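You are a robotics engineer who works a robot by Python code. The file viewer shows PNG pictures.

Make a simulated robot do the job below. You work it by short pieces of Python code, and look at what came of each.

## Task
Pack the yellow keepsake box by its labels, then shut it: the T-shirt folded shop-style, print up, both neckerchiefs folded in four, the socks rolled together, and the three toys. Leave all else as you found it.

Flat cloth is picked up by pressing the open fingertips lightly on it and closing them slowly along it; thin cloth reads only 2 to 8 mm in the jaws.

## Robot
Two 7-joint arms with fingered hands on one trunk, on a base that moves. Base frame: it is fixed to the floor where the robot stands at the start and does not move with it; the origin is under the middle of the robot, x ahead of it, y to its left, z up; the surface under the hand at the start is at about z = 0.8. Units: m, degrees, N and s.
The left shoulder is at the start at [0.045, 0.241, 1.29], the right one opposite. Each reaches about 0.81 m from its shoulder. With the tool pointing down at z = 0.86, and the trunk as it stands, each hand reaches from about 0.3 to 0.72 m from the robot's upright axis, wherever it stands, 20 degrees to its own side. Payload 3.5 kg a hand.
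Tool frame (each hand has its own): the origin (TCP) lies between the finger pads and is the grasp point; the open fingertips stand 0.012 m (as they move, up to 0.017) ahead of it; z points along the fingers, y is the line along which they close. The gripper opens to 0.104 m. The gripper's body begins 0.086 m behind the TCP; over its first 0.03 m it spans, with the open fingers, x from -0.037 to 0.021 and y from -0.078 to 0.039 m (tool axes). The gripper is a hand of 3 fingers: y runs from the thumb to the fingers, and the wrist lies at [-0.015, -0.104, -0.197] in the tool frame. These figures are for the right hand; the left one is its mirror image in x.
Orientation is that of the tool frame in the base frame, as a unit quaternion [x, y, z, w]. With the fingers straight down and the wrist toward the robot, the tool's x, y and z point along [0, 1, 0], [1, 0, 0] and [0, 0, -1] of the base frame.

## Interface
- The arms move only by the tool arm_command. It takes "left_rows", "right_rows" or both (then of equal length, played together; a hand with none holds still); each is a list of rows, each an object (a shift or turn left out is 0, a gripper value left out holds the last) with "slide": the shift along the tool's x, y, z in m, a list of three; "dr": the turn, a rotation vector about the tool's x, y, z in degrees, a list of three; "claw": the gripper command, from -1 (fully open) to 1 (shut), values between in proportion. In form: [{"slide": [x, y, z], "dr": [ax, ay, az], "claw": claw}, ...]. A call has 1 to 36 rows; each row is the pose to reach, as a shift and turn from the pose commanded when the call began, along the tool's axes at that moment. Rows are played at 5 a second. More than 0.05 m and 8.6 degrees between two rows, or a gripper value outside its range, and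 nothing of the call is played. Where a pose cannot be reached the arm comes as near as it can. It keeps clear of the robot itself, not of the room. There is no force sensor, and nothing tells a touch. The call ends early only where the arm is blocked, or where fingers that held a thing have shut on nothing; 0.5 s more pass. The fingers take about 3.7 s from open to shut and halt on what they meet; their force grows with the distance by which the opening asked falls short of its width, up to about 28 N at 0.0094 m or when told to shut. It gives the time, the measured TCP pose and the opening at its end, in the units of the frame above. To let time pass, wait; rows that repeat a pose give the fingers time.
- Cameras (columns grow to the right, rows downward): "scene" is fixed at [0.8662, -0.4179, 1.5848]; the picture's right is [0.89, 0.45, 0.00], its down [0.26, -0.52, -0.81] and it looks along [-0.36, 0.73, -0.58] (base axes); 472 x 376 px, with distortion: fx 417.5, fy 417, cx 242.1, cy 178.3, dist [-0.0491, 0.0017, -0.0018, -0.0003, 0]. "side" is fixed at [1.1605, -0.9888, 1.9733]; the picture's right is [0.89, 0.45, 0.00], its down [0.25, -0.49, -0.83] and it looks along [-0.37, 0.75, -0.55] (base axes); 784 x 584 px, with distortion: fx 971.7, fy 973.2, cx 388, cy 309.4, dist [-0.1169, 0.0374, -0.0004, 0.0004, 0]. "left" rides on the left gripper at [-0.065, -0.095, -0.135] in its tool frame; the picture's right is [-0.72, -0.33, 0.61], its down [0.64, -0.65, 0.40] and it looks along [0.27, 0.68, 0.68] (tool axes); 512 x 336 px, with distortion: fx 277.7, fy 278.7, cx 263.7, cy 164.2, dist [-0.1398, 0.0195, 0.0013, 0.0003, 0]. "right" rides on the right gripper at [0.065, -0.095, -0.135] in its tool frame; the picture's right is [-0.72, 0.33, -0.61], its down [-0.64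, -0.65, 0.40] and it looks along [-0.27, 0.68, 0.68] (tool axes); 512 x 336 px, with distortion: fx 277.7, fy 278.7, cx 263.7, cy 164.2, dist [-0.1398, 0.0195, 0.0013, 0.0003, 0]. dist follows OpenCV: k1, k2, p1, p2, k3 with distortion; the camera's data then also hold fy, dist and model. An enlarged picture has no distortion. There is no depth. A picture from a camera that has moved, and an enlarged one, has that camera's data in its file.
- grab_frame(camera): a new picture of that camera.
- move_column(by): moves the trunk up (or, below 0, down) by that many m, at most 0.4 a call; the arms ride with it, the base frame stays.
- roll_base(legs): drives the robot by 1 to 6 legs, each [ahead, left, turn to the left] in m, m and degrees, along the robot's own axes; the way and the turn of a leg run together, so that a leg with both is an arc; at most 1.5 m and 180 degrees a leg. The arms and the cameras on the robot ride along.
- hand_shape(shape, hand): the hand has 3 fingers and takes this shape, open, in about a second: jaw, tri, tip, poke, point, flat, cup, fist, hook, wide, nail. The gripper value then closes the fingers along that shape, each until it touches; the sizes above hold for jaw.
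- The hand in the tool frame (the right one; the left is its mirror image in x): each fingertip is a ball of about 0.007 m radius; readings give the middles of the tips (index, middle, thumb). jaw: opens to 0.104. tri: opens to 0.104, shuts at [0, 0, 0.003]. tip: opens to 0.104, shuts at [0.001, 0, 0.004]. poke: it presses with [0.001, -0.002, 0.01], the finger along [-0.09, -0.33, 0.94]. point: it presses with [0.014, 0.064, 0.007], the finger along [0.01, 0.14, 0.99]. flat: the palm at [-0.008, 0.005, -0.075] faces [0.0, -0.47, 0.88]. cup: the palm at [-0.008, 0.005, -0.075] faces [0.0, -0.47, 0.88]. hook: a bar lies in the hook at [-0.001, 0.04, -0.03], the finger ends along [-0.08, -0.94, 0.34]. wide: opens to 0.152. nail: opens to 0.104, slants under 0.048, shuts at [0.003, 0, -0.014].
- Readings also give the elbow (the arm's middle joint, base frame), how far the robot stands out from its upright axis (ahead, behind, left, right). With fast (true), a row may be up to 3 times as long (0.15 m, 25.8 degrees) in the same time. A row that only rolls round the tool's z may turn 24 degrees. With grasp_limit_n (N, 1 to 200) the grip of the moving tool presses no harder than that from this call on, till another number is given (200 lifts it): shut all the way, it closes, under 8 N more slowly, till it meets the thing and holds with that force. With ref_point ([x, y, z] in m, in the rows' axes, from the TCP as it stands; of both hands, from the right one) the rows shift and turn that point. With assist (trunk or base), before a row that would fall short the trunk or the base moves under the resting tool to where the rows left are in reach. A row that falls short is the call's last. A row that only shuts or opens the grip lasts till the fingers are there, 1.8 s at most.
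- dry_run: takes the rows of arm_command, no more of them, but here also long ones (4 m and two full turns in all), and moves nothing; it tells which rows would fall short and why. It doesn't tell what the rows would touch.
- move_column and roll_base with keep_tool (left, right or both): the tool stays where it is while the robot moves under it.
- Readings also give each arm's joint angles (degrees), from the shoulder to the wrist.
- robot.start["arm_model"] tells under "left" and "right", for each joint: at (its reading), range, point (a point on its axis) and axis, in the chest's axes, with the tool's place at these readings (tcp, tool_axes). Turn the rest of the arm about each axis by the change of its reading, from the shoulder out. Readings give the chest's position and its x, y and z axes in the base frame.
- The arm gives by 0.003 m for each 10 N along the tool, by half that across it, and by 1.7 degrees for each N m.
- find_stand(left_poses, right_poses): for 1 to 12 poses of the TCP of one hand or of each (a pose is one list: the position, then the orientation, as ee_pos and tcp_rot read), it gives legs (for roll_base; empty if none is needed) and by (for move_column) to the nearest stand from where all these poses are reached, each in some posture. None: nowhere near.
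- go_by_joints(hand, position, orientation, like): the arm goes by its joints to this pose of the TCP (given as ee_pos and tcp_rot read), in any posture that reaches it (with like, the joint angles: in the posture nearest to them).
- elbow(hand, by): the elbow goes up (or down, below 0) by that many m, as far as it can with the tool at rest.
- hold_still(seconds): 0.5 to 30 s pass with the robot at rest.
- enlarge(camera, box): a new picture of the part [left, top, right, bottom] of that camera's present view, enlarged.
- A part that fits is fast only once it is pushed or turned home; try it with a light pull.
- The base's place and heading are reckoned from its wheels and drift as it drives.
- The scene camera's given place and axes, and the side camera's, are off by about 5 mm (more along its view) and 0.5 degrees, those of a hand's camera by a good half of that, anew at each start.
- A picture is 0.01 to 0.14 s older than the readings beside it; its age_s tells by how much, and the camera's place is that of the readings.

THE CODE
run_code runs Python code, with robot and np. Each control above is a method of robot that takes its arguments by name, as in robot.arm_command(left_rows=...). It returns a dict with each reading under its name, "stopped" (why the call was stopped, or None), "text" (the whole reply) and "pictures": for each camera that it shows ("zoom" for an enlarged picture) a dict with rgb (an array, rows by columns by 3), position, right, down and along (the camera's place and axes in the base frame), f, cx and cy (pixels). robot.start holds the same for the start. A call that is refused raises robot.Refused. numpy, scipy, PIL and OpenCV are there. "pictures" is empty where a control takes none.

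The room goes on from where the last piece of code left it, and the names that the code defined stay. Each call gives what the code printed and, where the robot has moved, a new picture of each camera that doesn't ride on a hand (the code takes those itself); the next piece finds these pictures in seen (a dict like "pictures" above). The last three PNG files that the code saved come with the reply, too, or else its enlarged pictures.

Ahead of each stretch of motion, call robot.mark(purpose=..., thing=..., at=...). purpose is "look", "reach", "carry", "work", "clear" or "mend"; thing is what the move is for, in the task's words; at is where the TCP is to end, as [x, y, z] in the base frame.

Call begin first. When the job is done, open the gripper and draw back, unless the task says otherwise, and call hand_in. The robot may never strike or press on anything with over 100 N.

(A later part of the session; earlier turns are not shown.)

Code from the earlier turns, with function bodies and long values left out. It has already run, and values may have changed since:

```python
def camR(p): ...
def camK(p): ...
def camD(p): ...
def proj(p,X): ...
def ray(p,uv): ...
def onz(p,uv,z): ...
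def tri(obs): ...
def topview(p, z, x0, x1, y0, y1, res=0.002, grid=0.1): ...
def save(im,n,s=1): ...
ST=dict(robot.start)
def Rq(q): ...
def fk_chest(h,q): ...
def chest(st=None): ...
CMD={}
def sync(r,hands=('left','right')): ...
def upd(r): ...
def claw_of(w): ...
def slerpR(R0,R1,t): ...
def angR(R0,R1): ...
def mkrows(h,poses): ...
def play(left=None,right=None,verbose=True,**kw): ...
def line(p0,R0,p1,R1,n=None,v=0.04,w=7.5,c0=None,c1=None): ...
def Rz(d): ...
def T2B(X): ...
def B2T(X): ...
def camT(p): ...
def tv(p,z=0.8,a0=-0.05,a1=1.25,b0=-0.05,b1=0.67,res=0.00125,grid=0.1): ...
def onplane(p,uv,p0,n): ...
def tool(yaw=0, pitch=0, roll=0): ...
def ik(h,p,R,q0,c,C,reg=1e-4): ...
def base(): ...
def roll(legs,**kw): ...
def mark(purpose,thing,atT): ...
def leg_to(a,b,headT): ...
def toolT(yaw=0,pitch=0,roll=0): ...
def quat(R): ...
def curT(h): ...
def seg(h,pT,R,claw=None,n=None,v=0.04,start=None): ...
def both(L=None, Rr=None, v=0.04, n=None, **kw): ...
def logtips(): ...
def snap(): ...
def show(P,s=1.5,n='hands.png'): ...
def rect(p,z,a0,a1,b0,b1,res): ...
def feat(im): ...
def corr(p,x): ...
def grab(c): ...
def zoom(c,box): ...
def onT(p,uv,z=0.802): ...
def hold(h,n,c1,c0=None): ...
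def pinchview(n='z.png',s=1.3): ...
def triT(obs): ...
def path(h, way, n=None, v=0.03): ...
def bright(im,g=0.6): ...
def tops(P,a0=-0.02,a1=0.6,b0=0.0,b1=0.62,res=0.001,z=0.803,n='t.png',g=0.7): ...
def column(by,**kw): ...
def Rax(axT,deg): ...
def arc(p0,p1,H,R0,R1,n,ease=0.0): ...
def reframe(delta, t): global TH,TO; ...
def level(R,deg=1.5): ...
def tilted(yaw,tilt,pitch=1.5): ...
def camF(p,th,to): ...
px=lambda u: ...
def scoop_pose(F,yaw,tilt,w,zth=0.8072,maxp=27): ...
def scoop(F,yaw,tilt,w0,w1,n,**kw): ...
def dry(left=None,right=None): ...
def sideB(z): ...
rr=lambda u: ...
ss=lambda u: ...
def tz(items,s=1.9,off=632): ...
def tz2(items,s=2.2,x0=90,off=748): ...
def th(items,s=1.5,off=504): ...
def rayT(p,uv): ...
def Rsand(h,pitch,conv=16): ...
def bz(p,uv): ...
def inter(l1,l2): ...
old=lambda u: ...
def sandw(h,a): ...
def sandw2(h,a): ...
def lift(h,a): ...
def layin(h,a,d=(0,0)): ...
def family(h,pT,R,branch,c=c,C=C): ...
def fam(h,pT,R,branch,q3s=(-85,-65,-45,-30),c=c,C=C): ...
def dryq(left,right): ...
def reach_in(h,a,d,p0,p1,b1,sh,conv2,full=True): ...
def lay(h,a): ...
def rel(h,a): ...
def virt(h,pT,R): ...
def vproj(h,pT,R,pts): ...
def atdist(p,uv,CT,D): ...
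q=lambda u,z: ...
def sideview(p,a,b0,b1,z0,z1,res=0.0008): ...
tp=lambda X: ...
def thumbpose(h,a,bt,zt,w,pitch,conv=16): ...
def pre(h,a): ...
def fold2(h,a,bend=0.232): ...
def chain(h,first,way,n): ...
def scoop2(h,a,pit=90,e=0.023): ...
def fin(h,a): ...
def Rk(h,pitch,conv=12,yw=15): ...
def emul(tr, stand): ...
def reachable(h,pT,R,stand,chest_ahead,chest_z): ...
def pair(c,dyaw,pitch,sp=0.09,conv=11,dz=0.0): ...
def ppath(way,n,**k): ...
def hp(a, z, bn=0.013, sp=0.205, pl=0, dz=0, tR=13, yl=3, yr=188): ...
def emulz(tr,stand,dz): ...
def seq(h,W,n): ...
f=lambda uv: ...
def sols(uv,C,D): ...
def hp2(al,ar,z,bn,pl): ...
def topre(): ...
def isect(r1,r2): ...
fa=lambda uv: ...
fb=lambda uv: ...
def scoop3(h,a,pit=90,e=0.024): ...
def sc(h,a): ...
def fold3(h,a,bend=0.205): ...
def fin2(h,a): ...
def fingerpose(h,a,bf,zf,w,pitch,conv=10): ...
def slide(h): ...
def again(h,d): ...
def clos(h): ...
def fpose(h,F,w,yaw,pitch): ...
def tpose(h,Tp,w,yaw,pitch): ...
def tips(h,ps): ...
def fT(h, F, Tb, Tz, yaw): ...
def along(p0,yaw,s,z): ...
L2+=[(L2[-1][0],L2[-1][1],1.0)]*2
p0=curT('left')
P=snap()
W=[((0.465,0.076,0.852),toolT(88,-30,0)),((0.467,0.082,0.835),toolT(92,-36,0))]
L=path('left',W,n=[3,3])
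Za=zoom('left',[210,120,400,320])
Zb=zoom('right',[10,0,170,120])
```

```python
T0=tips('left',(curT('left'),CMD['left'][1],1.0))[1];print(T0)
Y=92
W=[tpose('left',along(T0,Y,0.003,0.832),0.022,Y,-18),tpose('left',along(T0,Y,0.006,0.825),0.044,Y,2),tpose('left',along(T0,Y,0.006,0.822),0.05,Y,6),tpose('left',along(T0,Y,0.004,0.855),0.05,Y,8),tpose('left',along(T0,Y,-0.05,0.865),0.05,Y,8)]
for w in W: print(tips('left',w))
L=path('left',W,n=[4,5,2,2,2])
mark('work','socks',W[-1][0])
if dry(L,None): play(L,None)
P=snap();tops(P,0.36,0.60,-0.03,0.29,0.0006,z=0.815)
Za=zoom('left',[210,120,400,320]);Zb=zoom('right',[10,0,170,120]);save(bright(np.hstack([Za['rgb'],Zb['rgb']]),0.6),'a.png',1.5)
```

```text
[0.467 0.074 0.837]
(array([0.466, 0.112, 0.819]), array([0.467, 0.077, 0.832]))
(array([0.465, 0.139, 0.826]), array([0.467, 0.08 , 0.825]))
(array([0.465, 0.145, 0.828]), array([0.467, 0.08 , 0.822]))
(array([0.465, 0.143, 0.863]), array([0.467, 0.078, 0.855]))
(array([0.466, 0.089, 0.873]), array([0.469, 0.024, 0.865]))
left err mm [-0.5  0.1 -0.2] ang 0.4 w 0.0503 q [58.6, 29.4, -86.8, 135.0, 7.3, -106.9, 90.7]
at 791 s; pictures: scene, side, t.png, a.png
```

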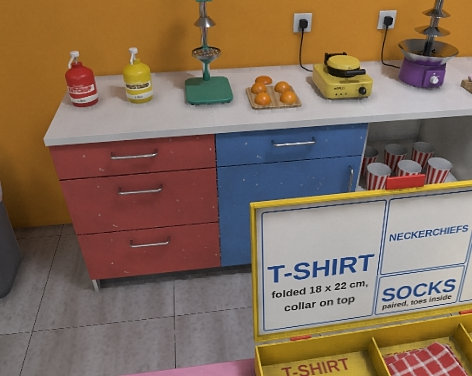

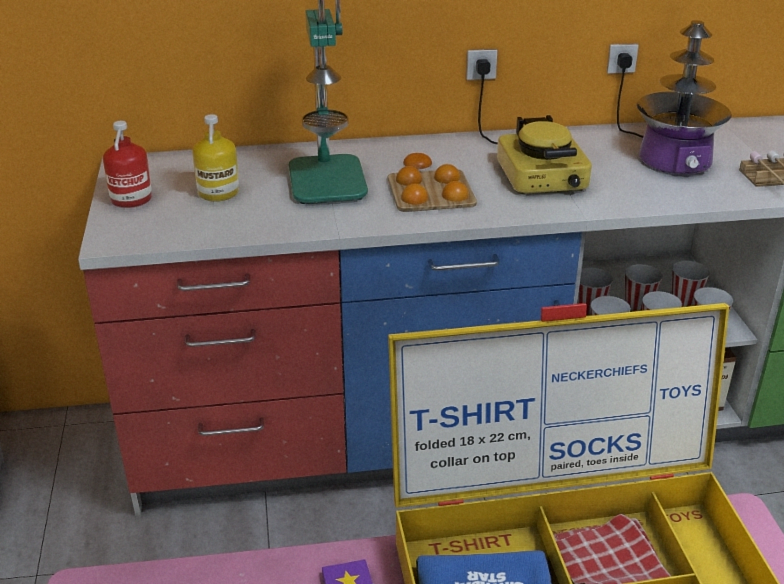

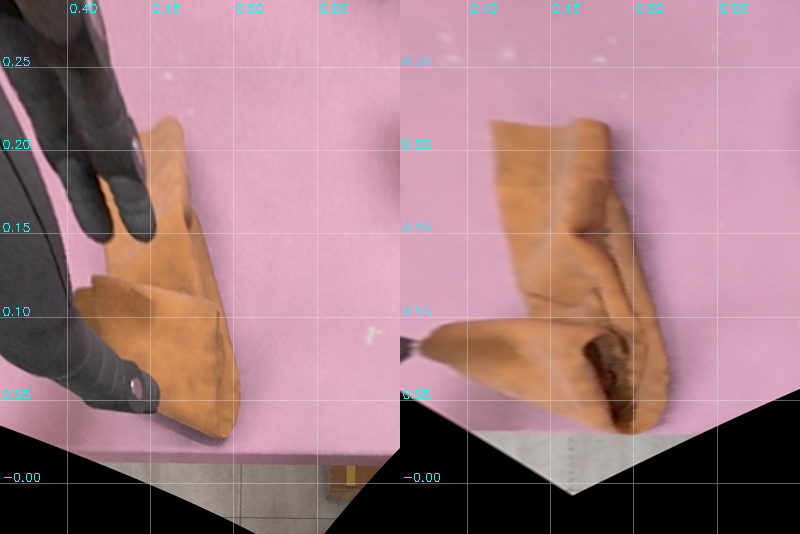

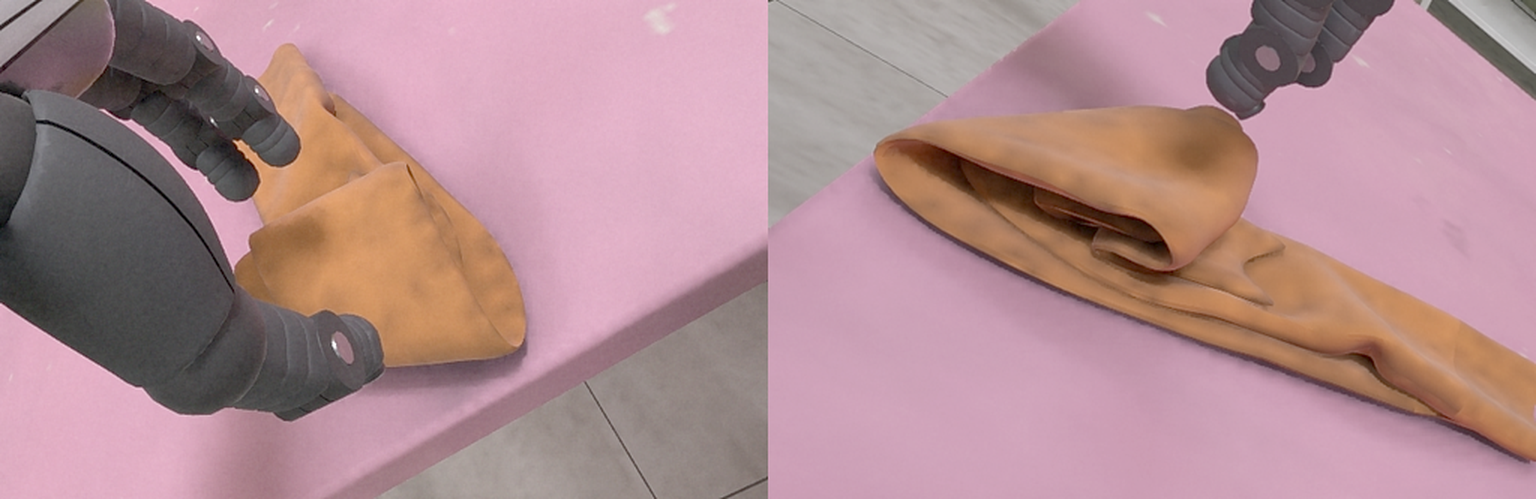

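```python
Y=78
W=[fpose('left',(0.468,0.077,0.858),0.052,Y,10),fpose('left',(0.468,0.075,0.8175),0.052,Y,14),fpose('left',(0.462,0.046,0.817),0.044,Y,30),fT('left',(0.46,0.038,0.817),0.012,0.795,Y),fT('left',(0.459,0.033,0.821),0.015,0.807,Y)]
for w in W: print(tips('left',w))
L=path('left',W,n=[2,3,4,5,4]);L+=[(L[-1][0],L[-1][1],1.0)]*2
mark('reach','socks',W[-1][0])
if dry(L,None): play(L,None,grasp_limit_n=10)
logtips()
Za=zoom('left',[210,120,400,320]);Zb=zoom('right',[0,0,150,110]);save(bright(np.hstack([Za['rgb'],Zb['rgb']]),0.6),'a.png',1.5)
P=snap();tops(P,0.36,0.60,-0.03,0.29,0.0006,z=0.81)
```

```text
(array([0.47 , 0.076, 0.858]), array([0.457, 0.011, 0.847]))
(array([0.47 , 0.074, 0.818]), array([0.457, 0.01 , 0.802]))
(array([0.464, 0.045, 0.817]), array([ 0.454, -0.005,  0.788]))
(array([0.462, 0.037, 0.817]), array([0.457, 0.011, 0.795]))
(array([0.461, 0.032, 0.821]), array([0.458, 0.014, 0.808]))
left err mm [0.2 0.1 0. ] ang 0.2 w 0.0115 q [42.9, 38.8, -109.6, 127.4, -53.5, -88.5, 98.4]
left 1.0 0.0115 [[-0.0062, 0.0112, 0.0032], [0.0108, 0.0119, 0.003], [-0.0007, -0.0082, 0.0007]]
right 0.42 0.0307 [[0.0062, 0.0225, 0.0036], [-0.0113, 0.0219, 0.0029], [-0.0001, -0.0226, 0.0028]]
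at 796 s; pictures: scene, side, a.png, t.png
```

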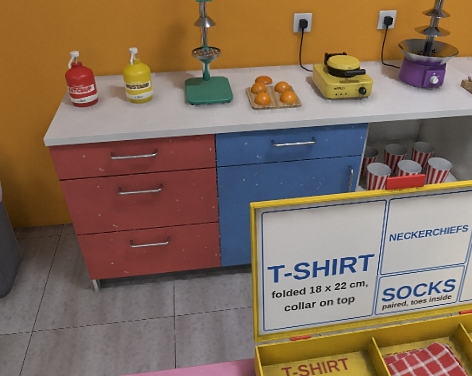

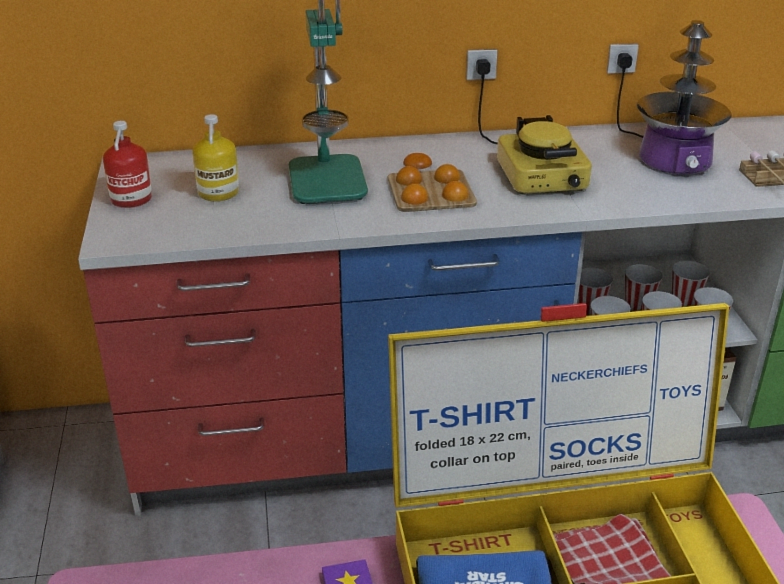

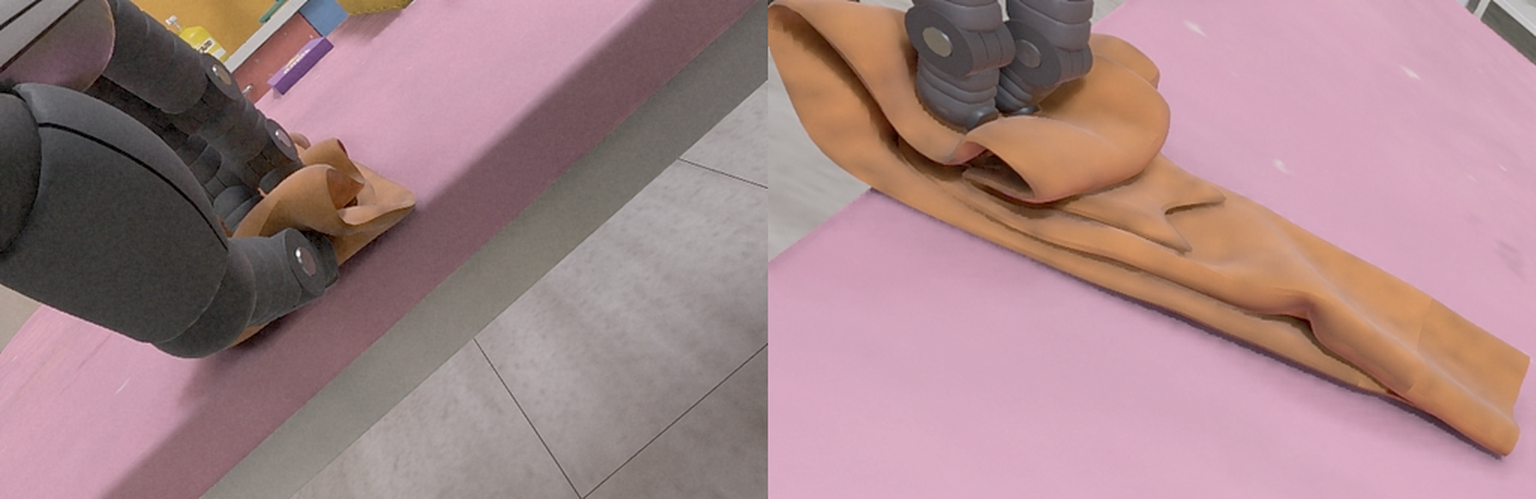

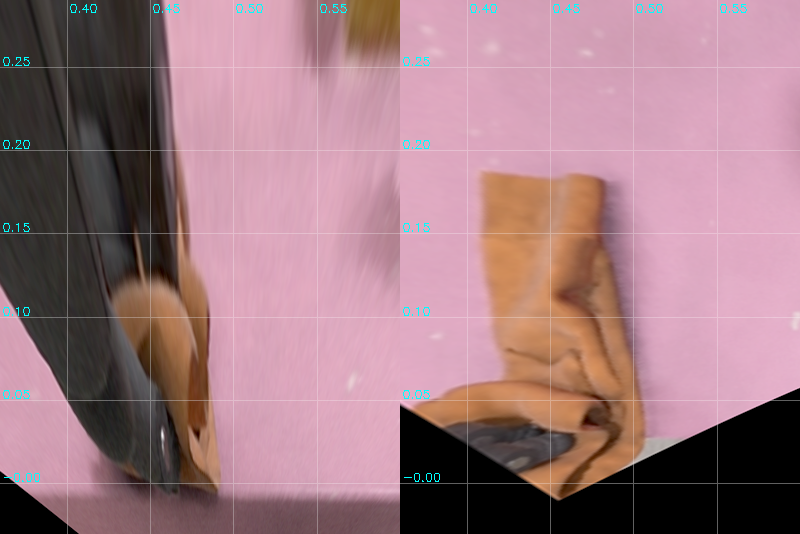

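```python
print(curT('left'))
W=[((0.459,0.029,0.842),toolT(80,16,0)),((0.458,0.055,0.861),toolT(87,-4,0)),((0.456,0.086,0.858),toolT(94,-24,0)),((0.455,0.106,0.841),toolT(99,-38,0))]
L=path('left',W,n=[3,3,4,3])
mark('work','socks',W[-1][0])
if dry(L,None): play(L,None)
Za=zoom('left',[210,120,400,320]);Zb=zoom('right',[10,0,170,120]);save(bright(np.hstack([Za['rgb'],Zb['rgb']]),0.6),'a.png',1.5)
P=snap();tops(P,0.36,0.60,-0.03,0.29,0.0006,z=0.81)
```

```text
[0.4591 0.0214 0.8172]
left err mm [0.1 0.2 0. ] ang 0.1 w 0.0104 q [63.0, 23.5, -65.6, 92.6, 59.1, -99.2, 68.9]
at 802 s; pictures: scene, side, a.png, t.png
```

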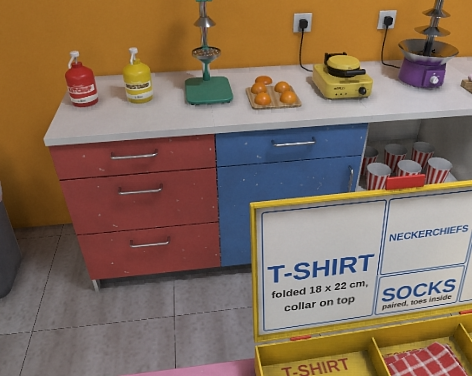

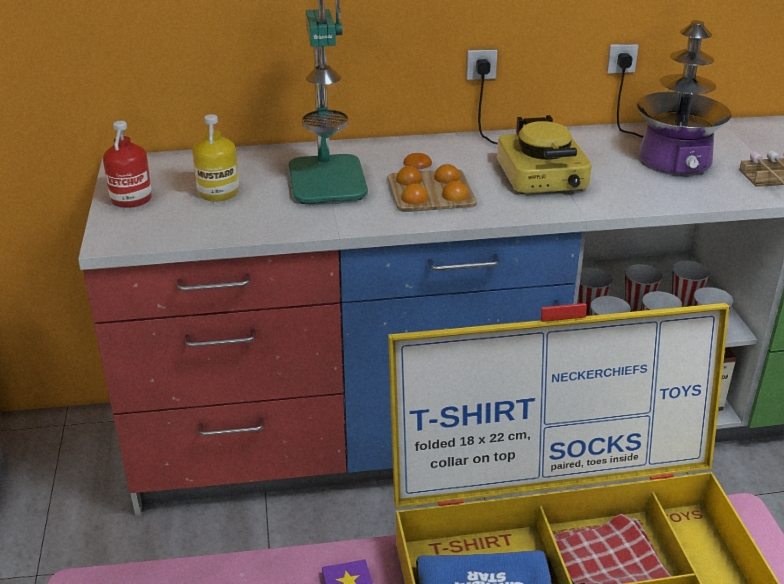

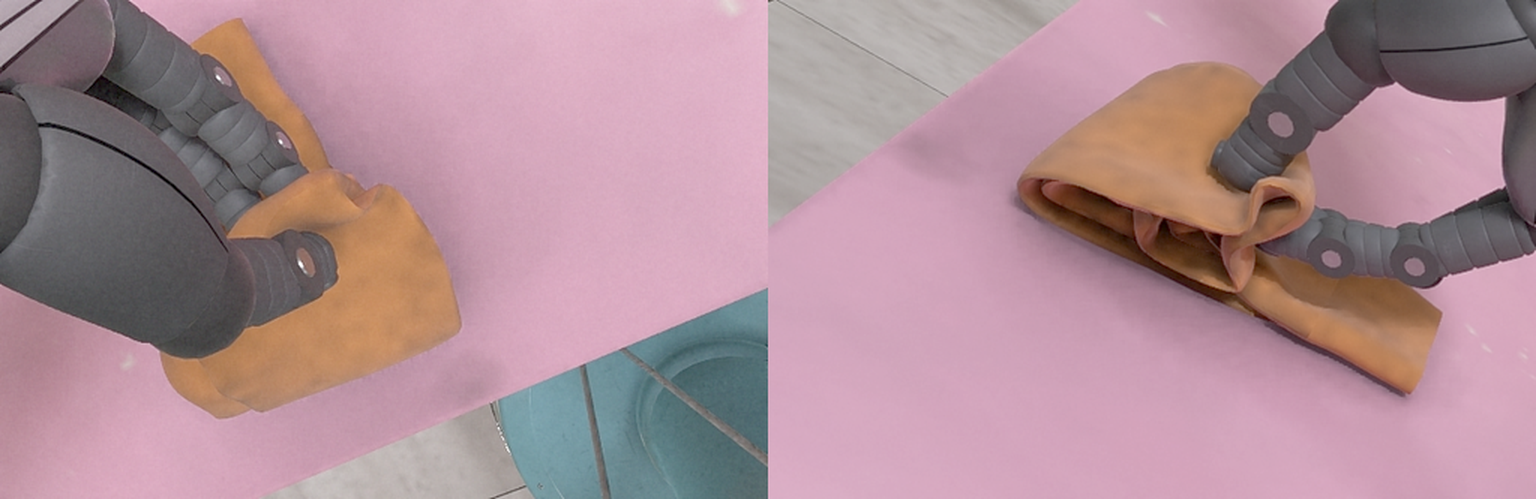

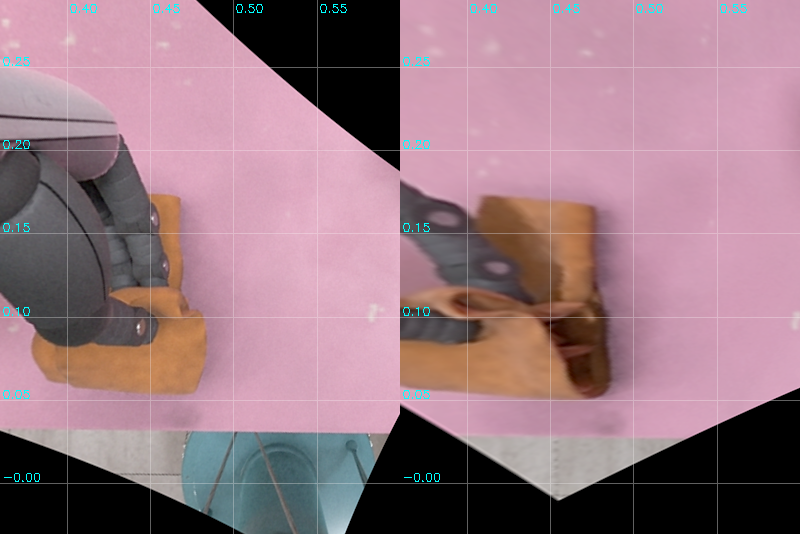

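```python
T0=tips('left',(curT('left'),CMD['left'][1],1.0))[1];print(T0)
Y=97
W=[tpose('left',along(T0,Y,0.002,0.838),0.024,Y,-20),tpose('left',along(T0,Y,0.004,0.83),0.046,Y,0),tpose('left',along(T0,Y,0.004,0.826),0.05,Y,5),tpose('left',along(T0,Y,0.002,0.862),0.05,Y,8),tpose('left',along(T0,Y,-0.055,0.868),0.05,Y,8)]
L=path('left',W,n=[4,5,2,2,2])
mark('work','socks',W[-1][0])
if dry(L,None): play(L,None)
P=snap();tops(P,0.36,0.60,-0.03,0.29,0.0006,z=0.815)
Za=zoom('left',[210,120,400,320]);Zb=zoom('right',[10,0,170,120]);save(bright(np.hstack([Za['rgb'],Zb['rgb']]),0.6),'a.png',1.5)
```

```text
[0.456 0.098 0.844]
left err mm [ 0.6  0.4 -0.2] ang 0.2 w 0.0507 q [58.6, 28.7, -83.8, 131.9, 8.5, -108.6, 91.5]
at 807 s; pictures: scene, side, t.png, a.png
```

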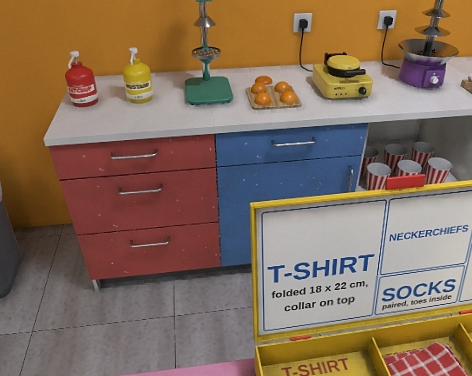

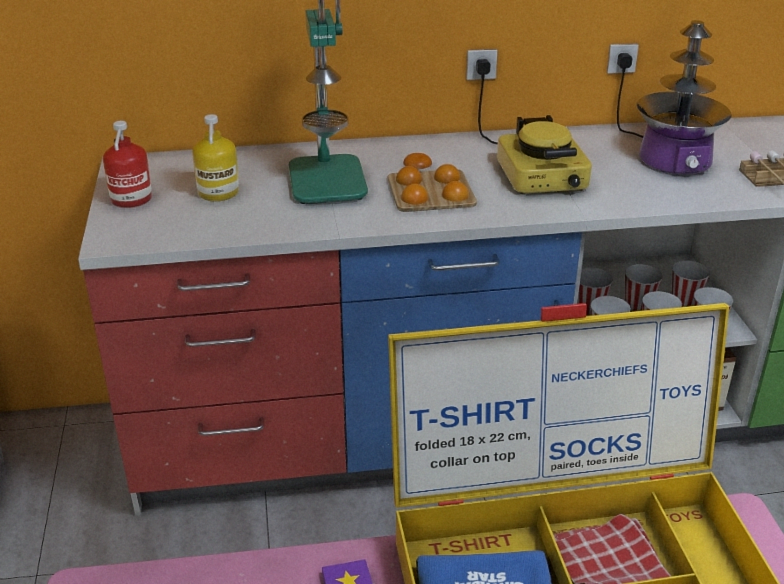

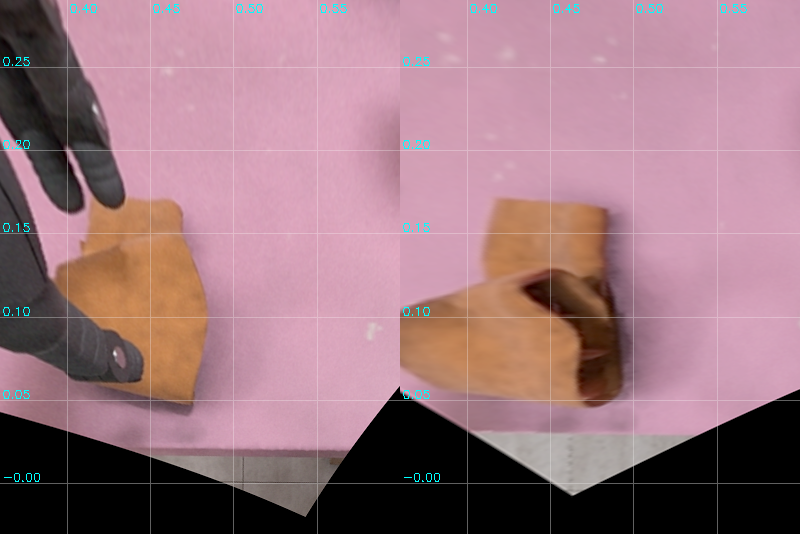

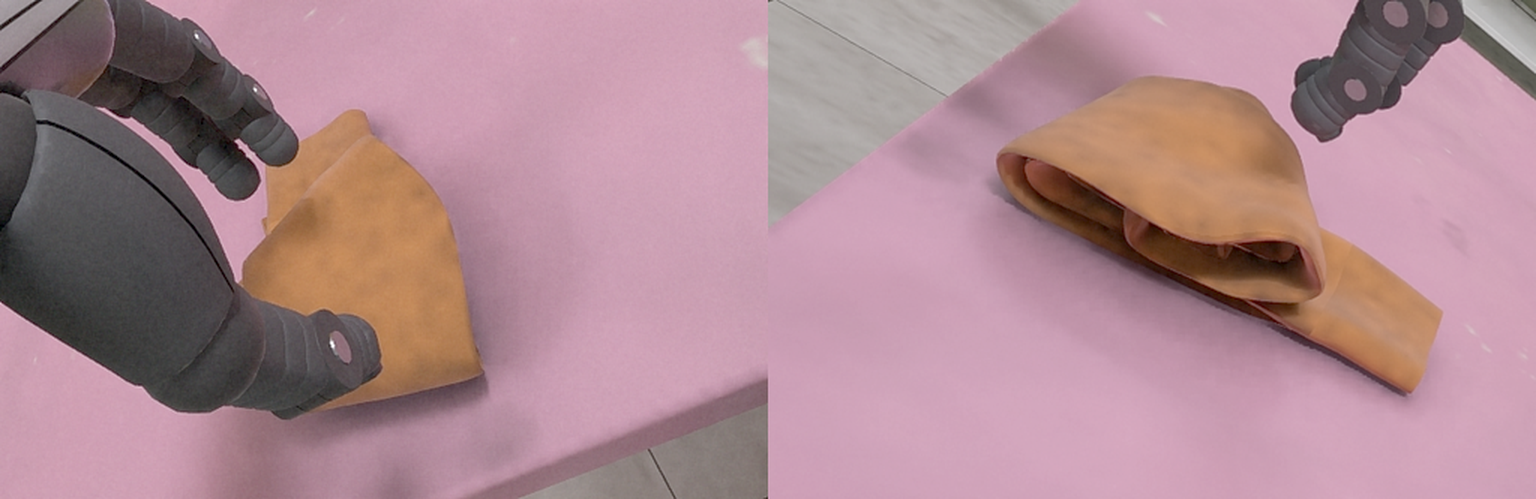

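```python
Y=86
W=[fpose('left',(0.446,0.082,0.866),0.052,Y,10),fpose('left',(0.446,0.079,0.8205),0.052,Y,13),fpose('left',(0.444,0.047,0.8195),0.044,Y,30),fT('left',(0.4435,0.039,0.819),0.012,0.796,Y),fT('left',(0.443,0.035,0.823),0.016,0.807,Y)]
for w in W: print(tips('left',w))
L=path('left',W,n=[2,3,4,5,4]);L+=[(L[-1][0],L[-1][1],1.0)]*2
mark('reach','socks',W[-1][0])
if dry(L,None): play(L,None,grasp_limit_n=10)
logtips();print(curT('left'))
Za=zoom('left',[210,120,400,320]);Zb=zoom('right',[0,0,150,110]);save(bright(np.hstack([Za['rgb'],Zb['rgb']]),0.6),'a.png',1.5)
P=snap();tops(P,0.36,0.60,-0.03,0.29,0.0006,z=0.81)
```

```text
(array([0.448, 0.082, 0.866]), array([0.444, 0.015, 0.855]))
(array([0.448, 0.079, 0.82 ]), array([0.444, 0.013, 0.806]))
(array([0.446, 0.047, 0.82 ]), array([ 0.443, -0.005,  0.791]))
(array([0.446, 0.039, 0.819]), array([0.444, 0.011, 0.796]))
(array([0.445, 0.035, 0.823]), array([0.444, 0.015, 0.807]))
left err mm [0.6 0.5 0.1] ang 0.3 w 0.0115 q [42.4, 35.3, -111.4, 124.8, -55.4, -98.8, 100.8]
left 1.0 0.0115 [[-0.0059, 0.0103, 0.0037], [0.011, 0.0121, 0.0026], [-0.0005, -0.0055, 0.0012]]
right 0.42 0.0307 [[0.0062, 0.0225, 0.0036], [-0.0113, 0.0219, 0.0029], [-0.0001, -0.0226, 0.0028]]
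[0.4447 0.023  0.8181]
at 814 s; pictures: scene, side, a.png, t.png
```

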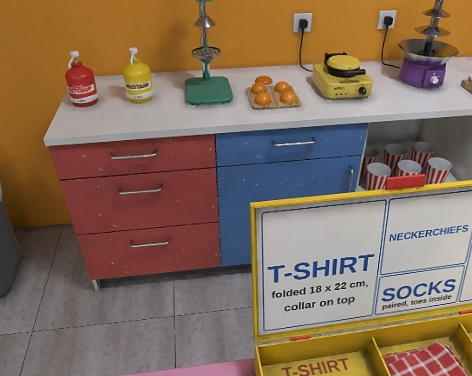

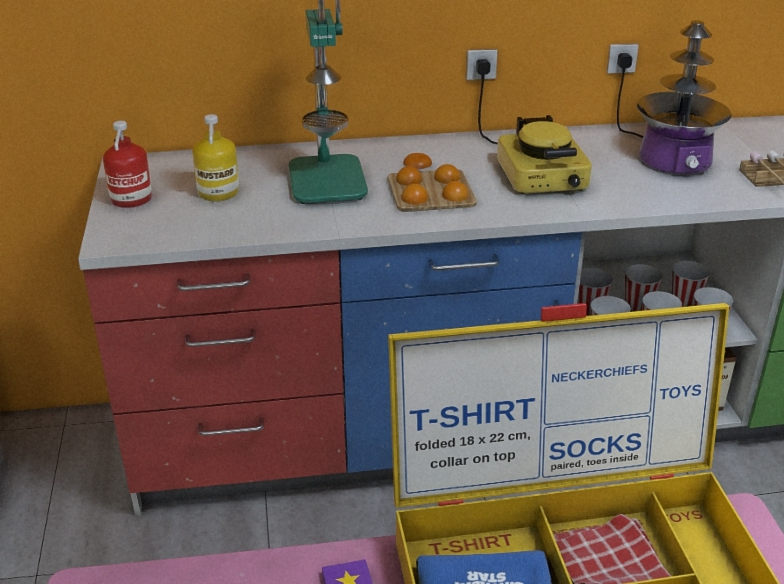

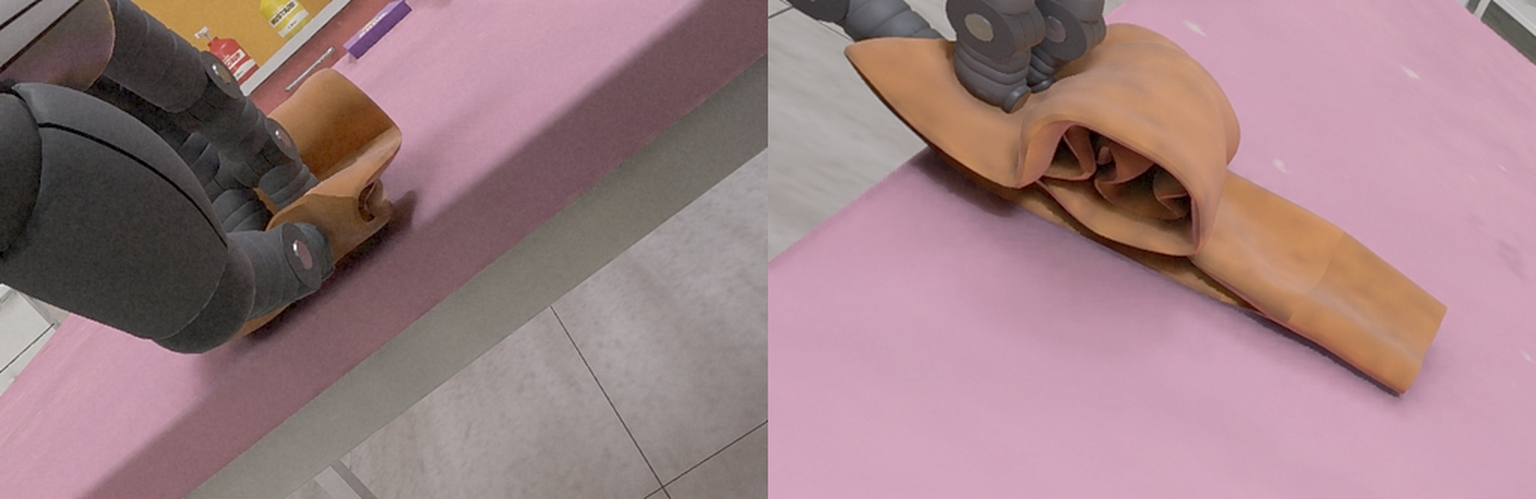

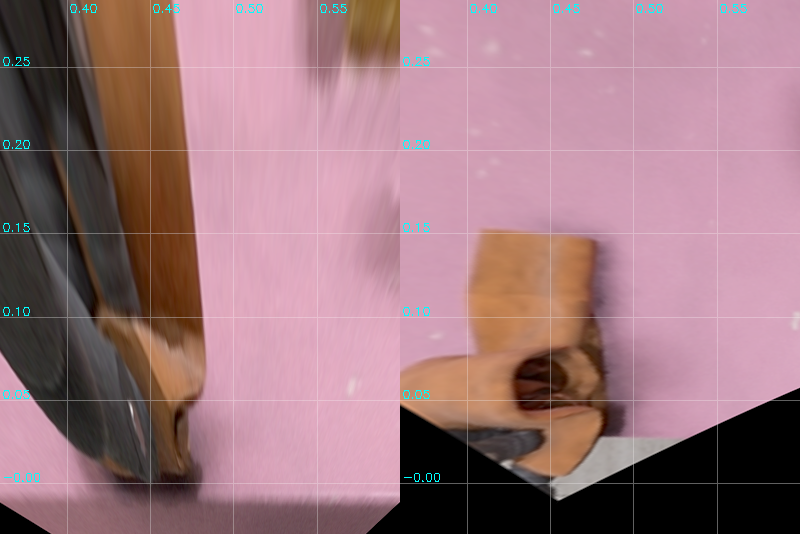

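```python
W=[((0.445,0.033,0.843),toolT(87,18,0)),((0.445,0.063,0.862),toolT(89,-2,0)),((0.445,0.098,0.859),toolT(90,-24,0)),((0.445,0.124,0.839),toolT(90,-40,0))]
L=path('left',W,n=[3,3,4,3])
mark('work','socks',W[-1][0])
if dry(L,None): play(L,None)
Za=zoom('left',[210,120,400,320]);Zb=zoom('right',[20,10,180,130]);save(bright(np.hstack([Za['rgb'],Zb['rgb']]),0.6),'a.png',1.5)
P=snap();tops(P,0.36,0.60,-0.03,0.29,0.0006,z=0.81)
```

```text
left err mm [1.1 0.6 0.7] ang 0.4 w 0.0111 q [66.3, 21.6, -67.5, 84.1, 62.4, -97.2, 55.1]
at 818 s; pictures: scene, side, a.png, t.png
```

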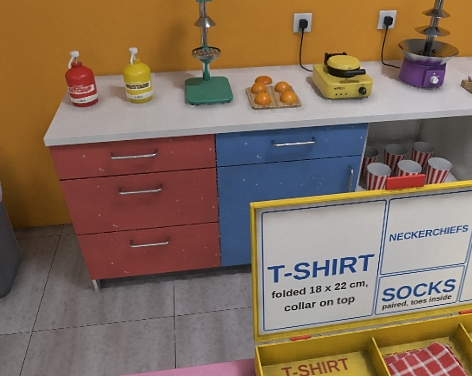

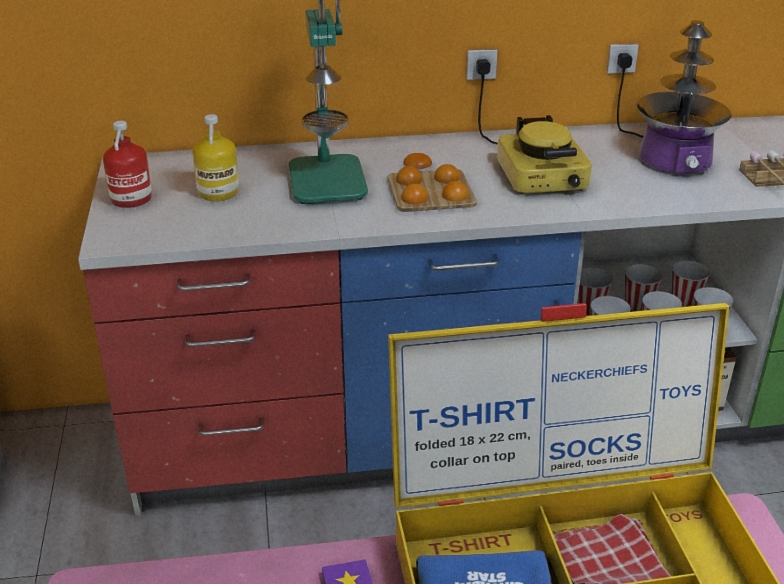

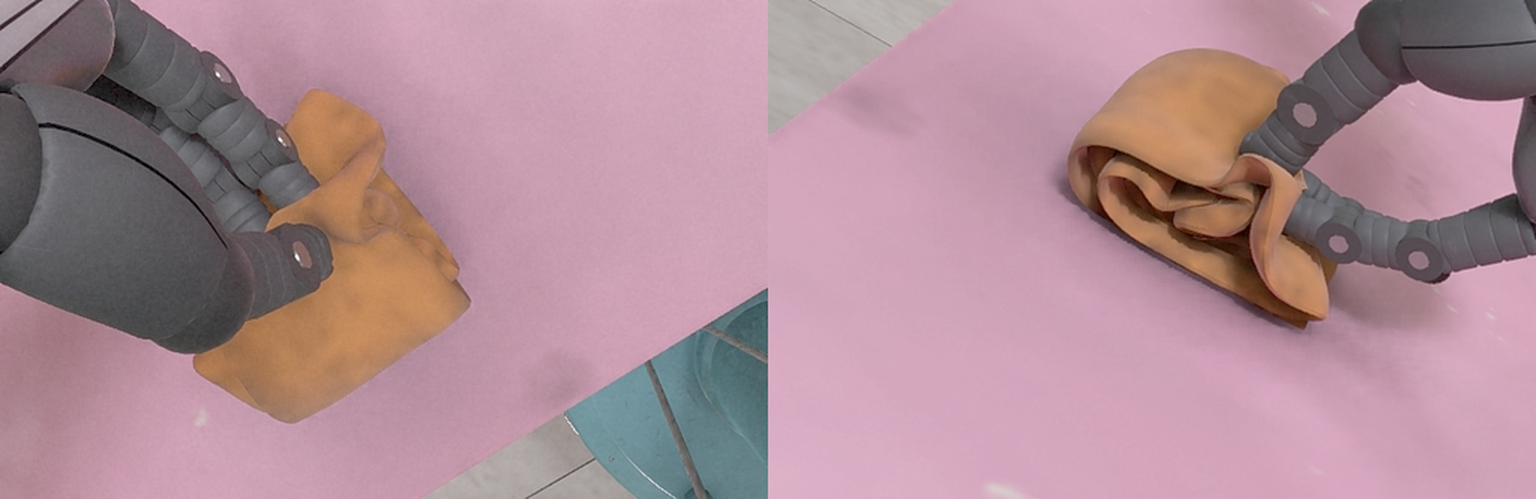

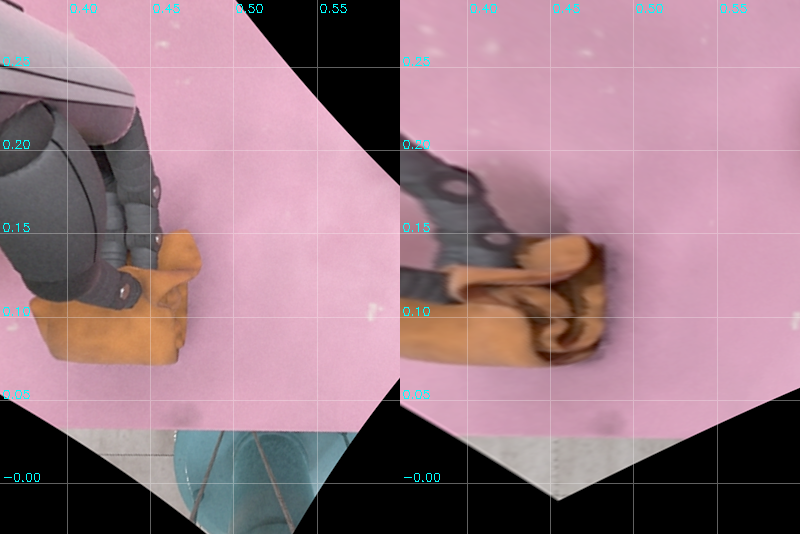

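```python
T0=tips('left',(curT('left'),CMD['left'][1],1.0))[1];print(T0)
Y=90
W=[tpose('left',along(T0,Y,0.002,0.84),0.026,Y,-18),tpose('left',along(T0,Y,0.003,0.833),0.05,Y,2),tpose('left',along(T0,Y,0.003,0.83),0.056,Y,5),tpose('left',along(T0,Y,0.0,0.866),0.066,Y,5),tpose('left',along(T0,Y,-0.062,0.872),0.09,Y,2)]
L=path('left',W,n=[4,5,2,2,4])
mark('work','socks',W[-1][0])
if dry(L,None): play(L,None)
P=snap();tops(P,0.36,0.60,-0.03,0.29,0.0006,z=0.82)
Za=zoom('left',[210,120,400,320]);Zb=zoom('right',[20,10,180,130]);save(bright(np.hstack([Za['rgb'],Zb['rgb']]),0.6),'a.png',1.5)
```

```text
[0.445 0.116 0.842]
left err mm [ 0.8  0.3 -0.3] ang 0.2 w 0.0892 q [60.7, 34.3, -77.0, 127.3, 20.8, -95.9, 80.7]
at 822 s; pictures: scene, side, t.png, a.png
```

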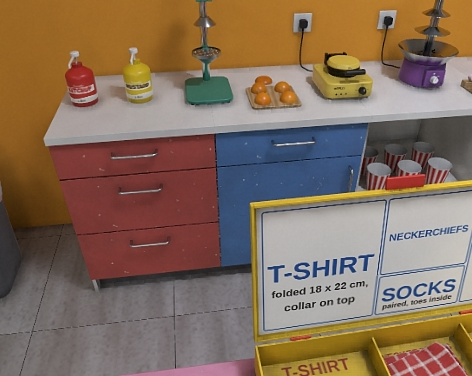

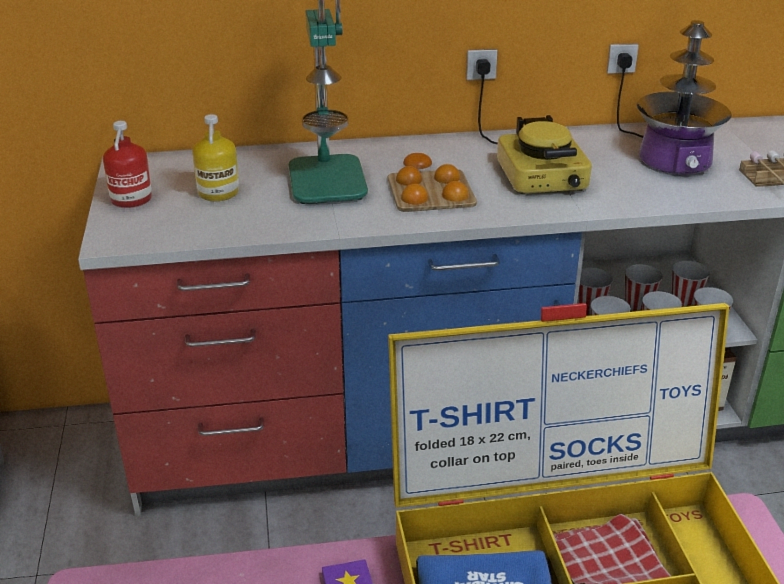

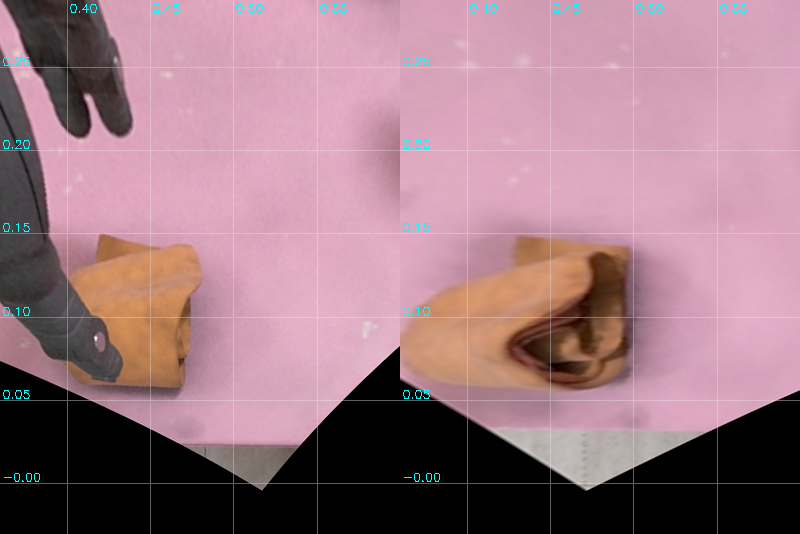

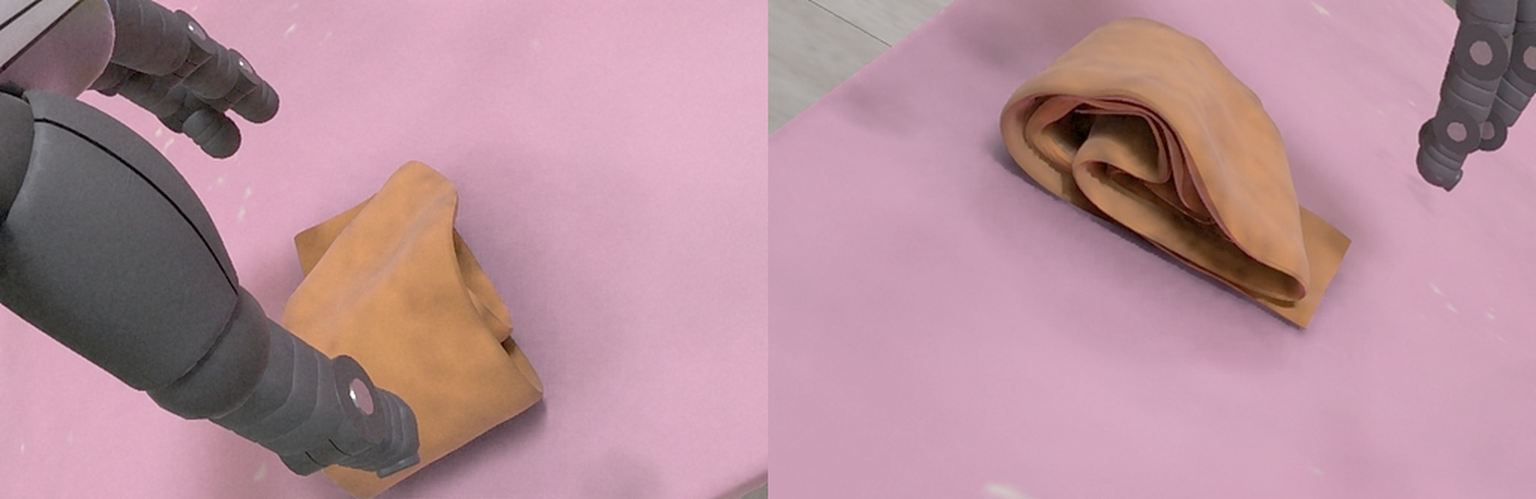

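```python
mark('reach','socks',(0.442,0.102,0.813))
R=toolT(88,0,0);c=claw_of(0.096)
L=path('left',[((0.442,0.102,0.86),R,c),((0.442,0.102,0.8128),R,c),((0.442,0.099,0.8128),R,claw_of(0.03))],n=[2,3,13]);L+=[L[-1]]*2
if dry(L,None): play(L,None,grasp_limit_n=8)
a0=zoom('right',[20,10,180,130])['rgb']
mark('carry','socks',(0.442,0.10,0.87))
L=path('left',[((0.442,0.102,0.865),R)],n=[4]);play(L,None)
logtips()
Zb=zoom('right',[50,0,210,120]);save(bright(np.hstack([a0,Zb['rgb']]),0.6),'a.png',1.5)
Za=zoom('left',[200,130,390,330]);save(bright(Za['rgb'],0.6),'b.png',1.5)
```

```text
left err mm [0.1 0.6 0.4] ang 0.4 w 0.0248 q [54.3, 35.5, -80.4, 121.4, 14.7, -86.5, 79.8]
left err mm [0.4 0.6 0.3] ang 0.2 w 0.0192 q [59.7, 35.5, -76.6, 126.5, 22.6, -93.3, 78.5]
left 0.42 0.0192 [[-0.0068, 0.0183, 0.0047], [0.0112, 0.0192, 0.0043], [0.0004, -0.0183, 0.0039]]
right 0.42 0.0307 [[0.0062, 0.0225, 0.0036], [-0.0113, 0.0219, 0.0029], [-0.0001, -0.0226, 0.0028]]
at 831 s; pictures: scene, side, a.png, b.png
```

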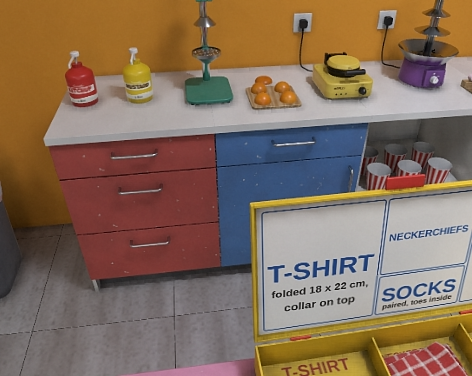

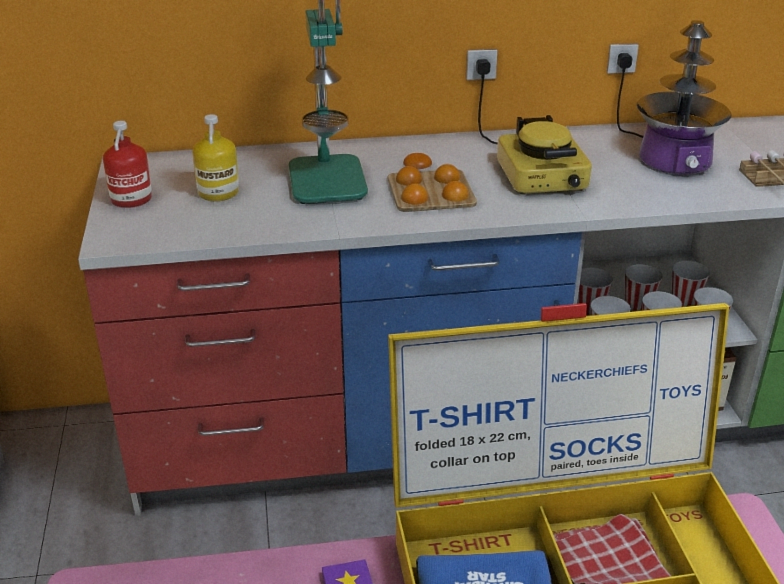

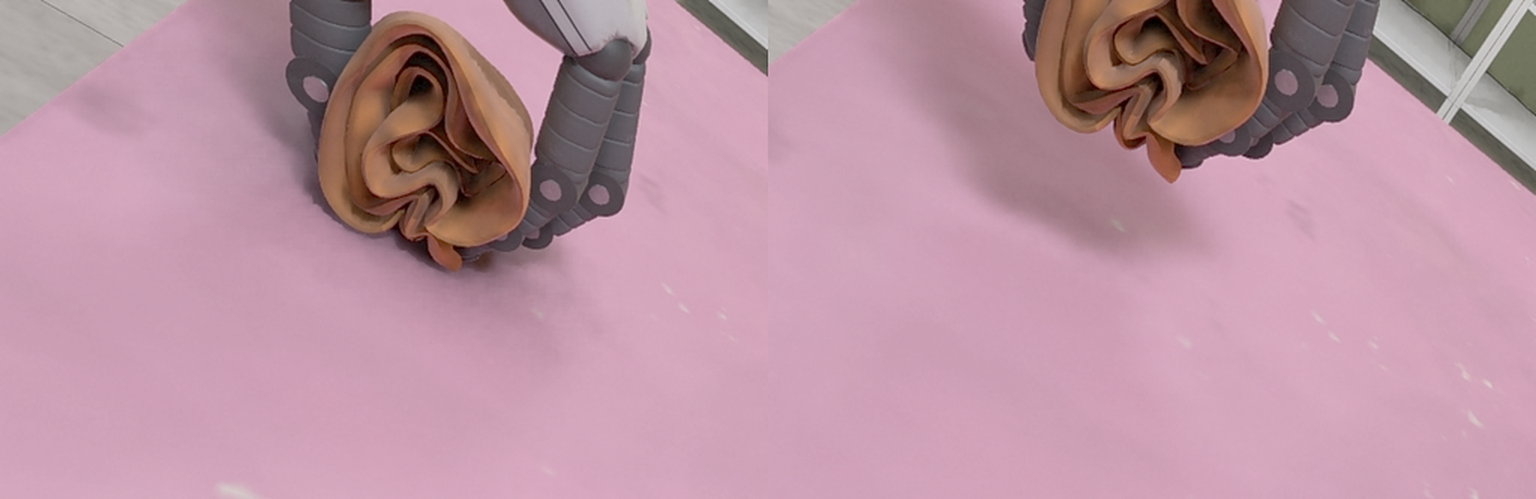

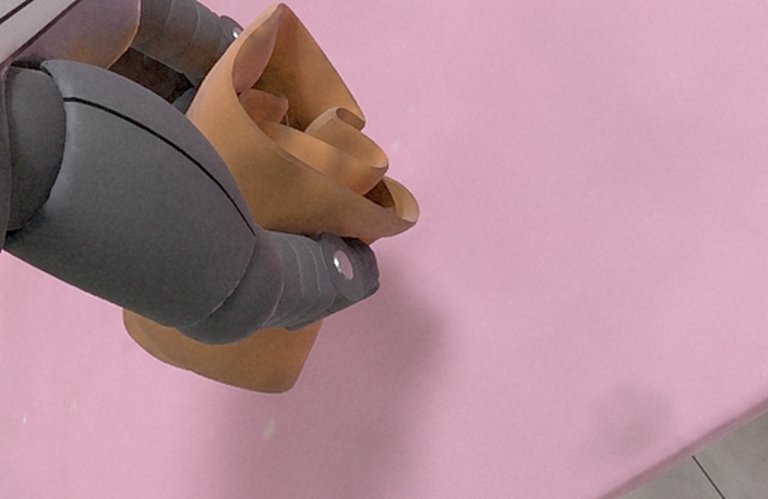

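```python
STD=(0.728,-0.218,76)
def toNow(p,R,stand):
    t=emul([(T2B(p),R,None)],stand)[0];return (B2T(t[0]),t[1])
wl=toNow((0.865,0.36,0.99),toolT(5,0,0),STD);wr=toNow((1.12,0.27,1.02),toolT(125,5,0),STD)
print(wl[0],wr[0])
for p,y in(((0.875,0.382,0.815),2),((0.875,0.382,0.99),2)): print(reachable('left',p,toolT(y,0,0),STD,0.06,1.17),reachable('left',p,toolT(y,0,0),STD,0.08,1.11))
L=path('left',[((0.46,0.16,0.93),toolT(65,0,0)),wl],n=[5,8]);Rr=path('right',[((0.73,0.22,0.97),toolT(135,8,0)),wr],n=[6,7])
mark('carry','socks',(0.865,0.36,0.99))
ok=dry(L,Rr);print(ok)
if ok:
    play(L,Rr)
    r=roll([leg_to(*STD)]);print(curT('left'),curT('right'),B2T(ST['left_elbow']))
    P=snap();show(P);tops(P,0.76,1.16,0.2,0.52,0.0007,z=0.804)
```

```text
[0.5373 0.264  0.99  ] [0.8065 0.2383 1.02  ]
0.5629661571195159 0.5301237499563675
0.5406069681958562 0.526646171796398
True
left err mm [1.2 0.2 0.6] ang 0.4 w 0.0196 q [85.5, 13.8, -65.9, 64.7, 85.4, -69.3, -26.3]
right err mm [ 0.3 -0.5  0.5] ang 0.3 w 0.0307 q [128.1, 53.9, -130.2, 90.9, -49.6, 37.1, 146.2]
stopped None base T [ 0.7262 -0.2243] head T 75.8
[0.8636 0.354  0.9901] [1.1172 0.2634 1.02  ] [0.5342 0.1987 1.134 ]
at 843 s; pictures: scene, side, hands.png, t.png
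```

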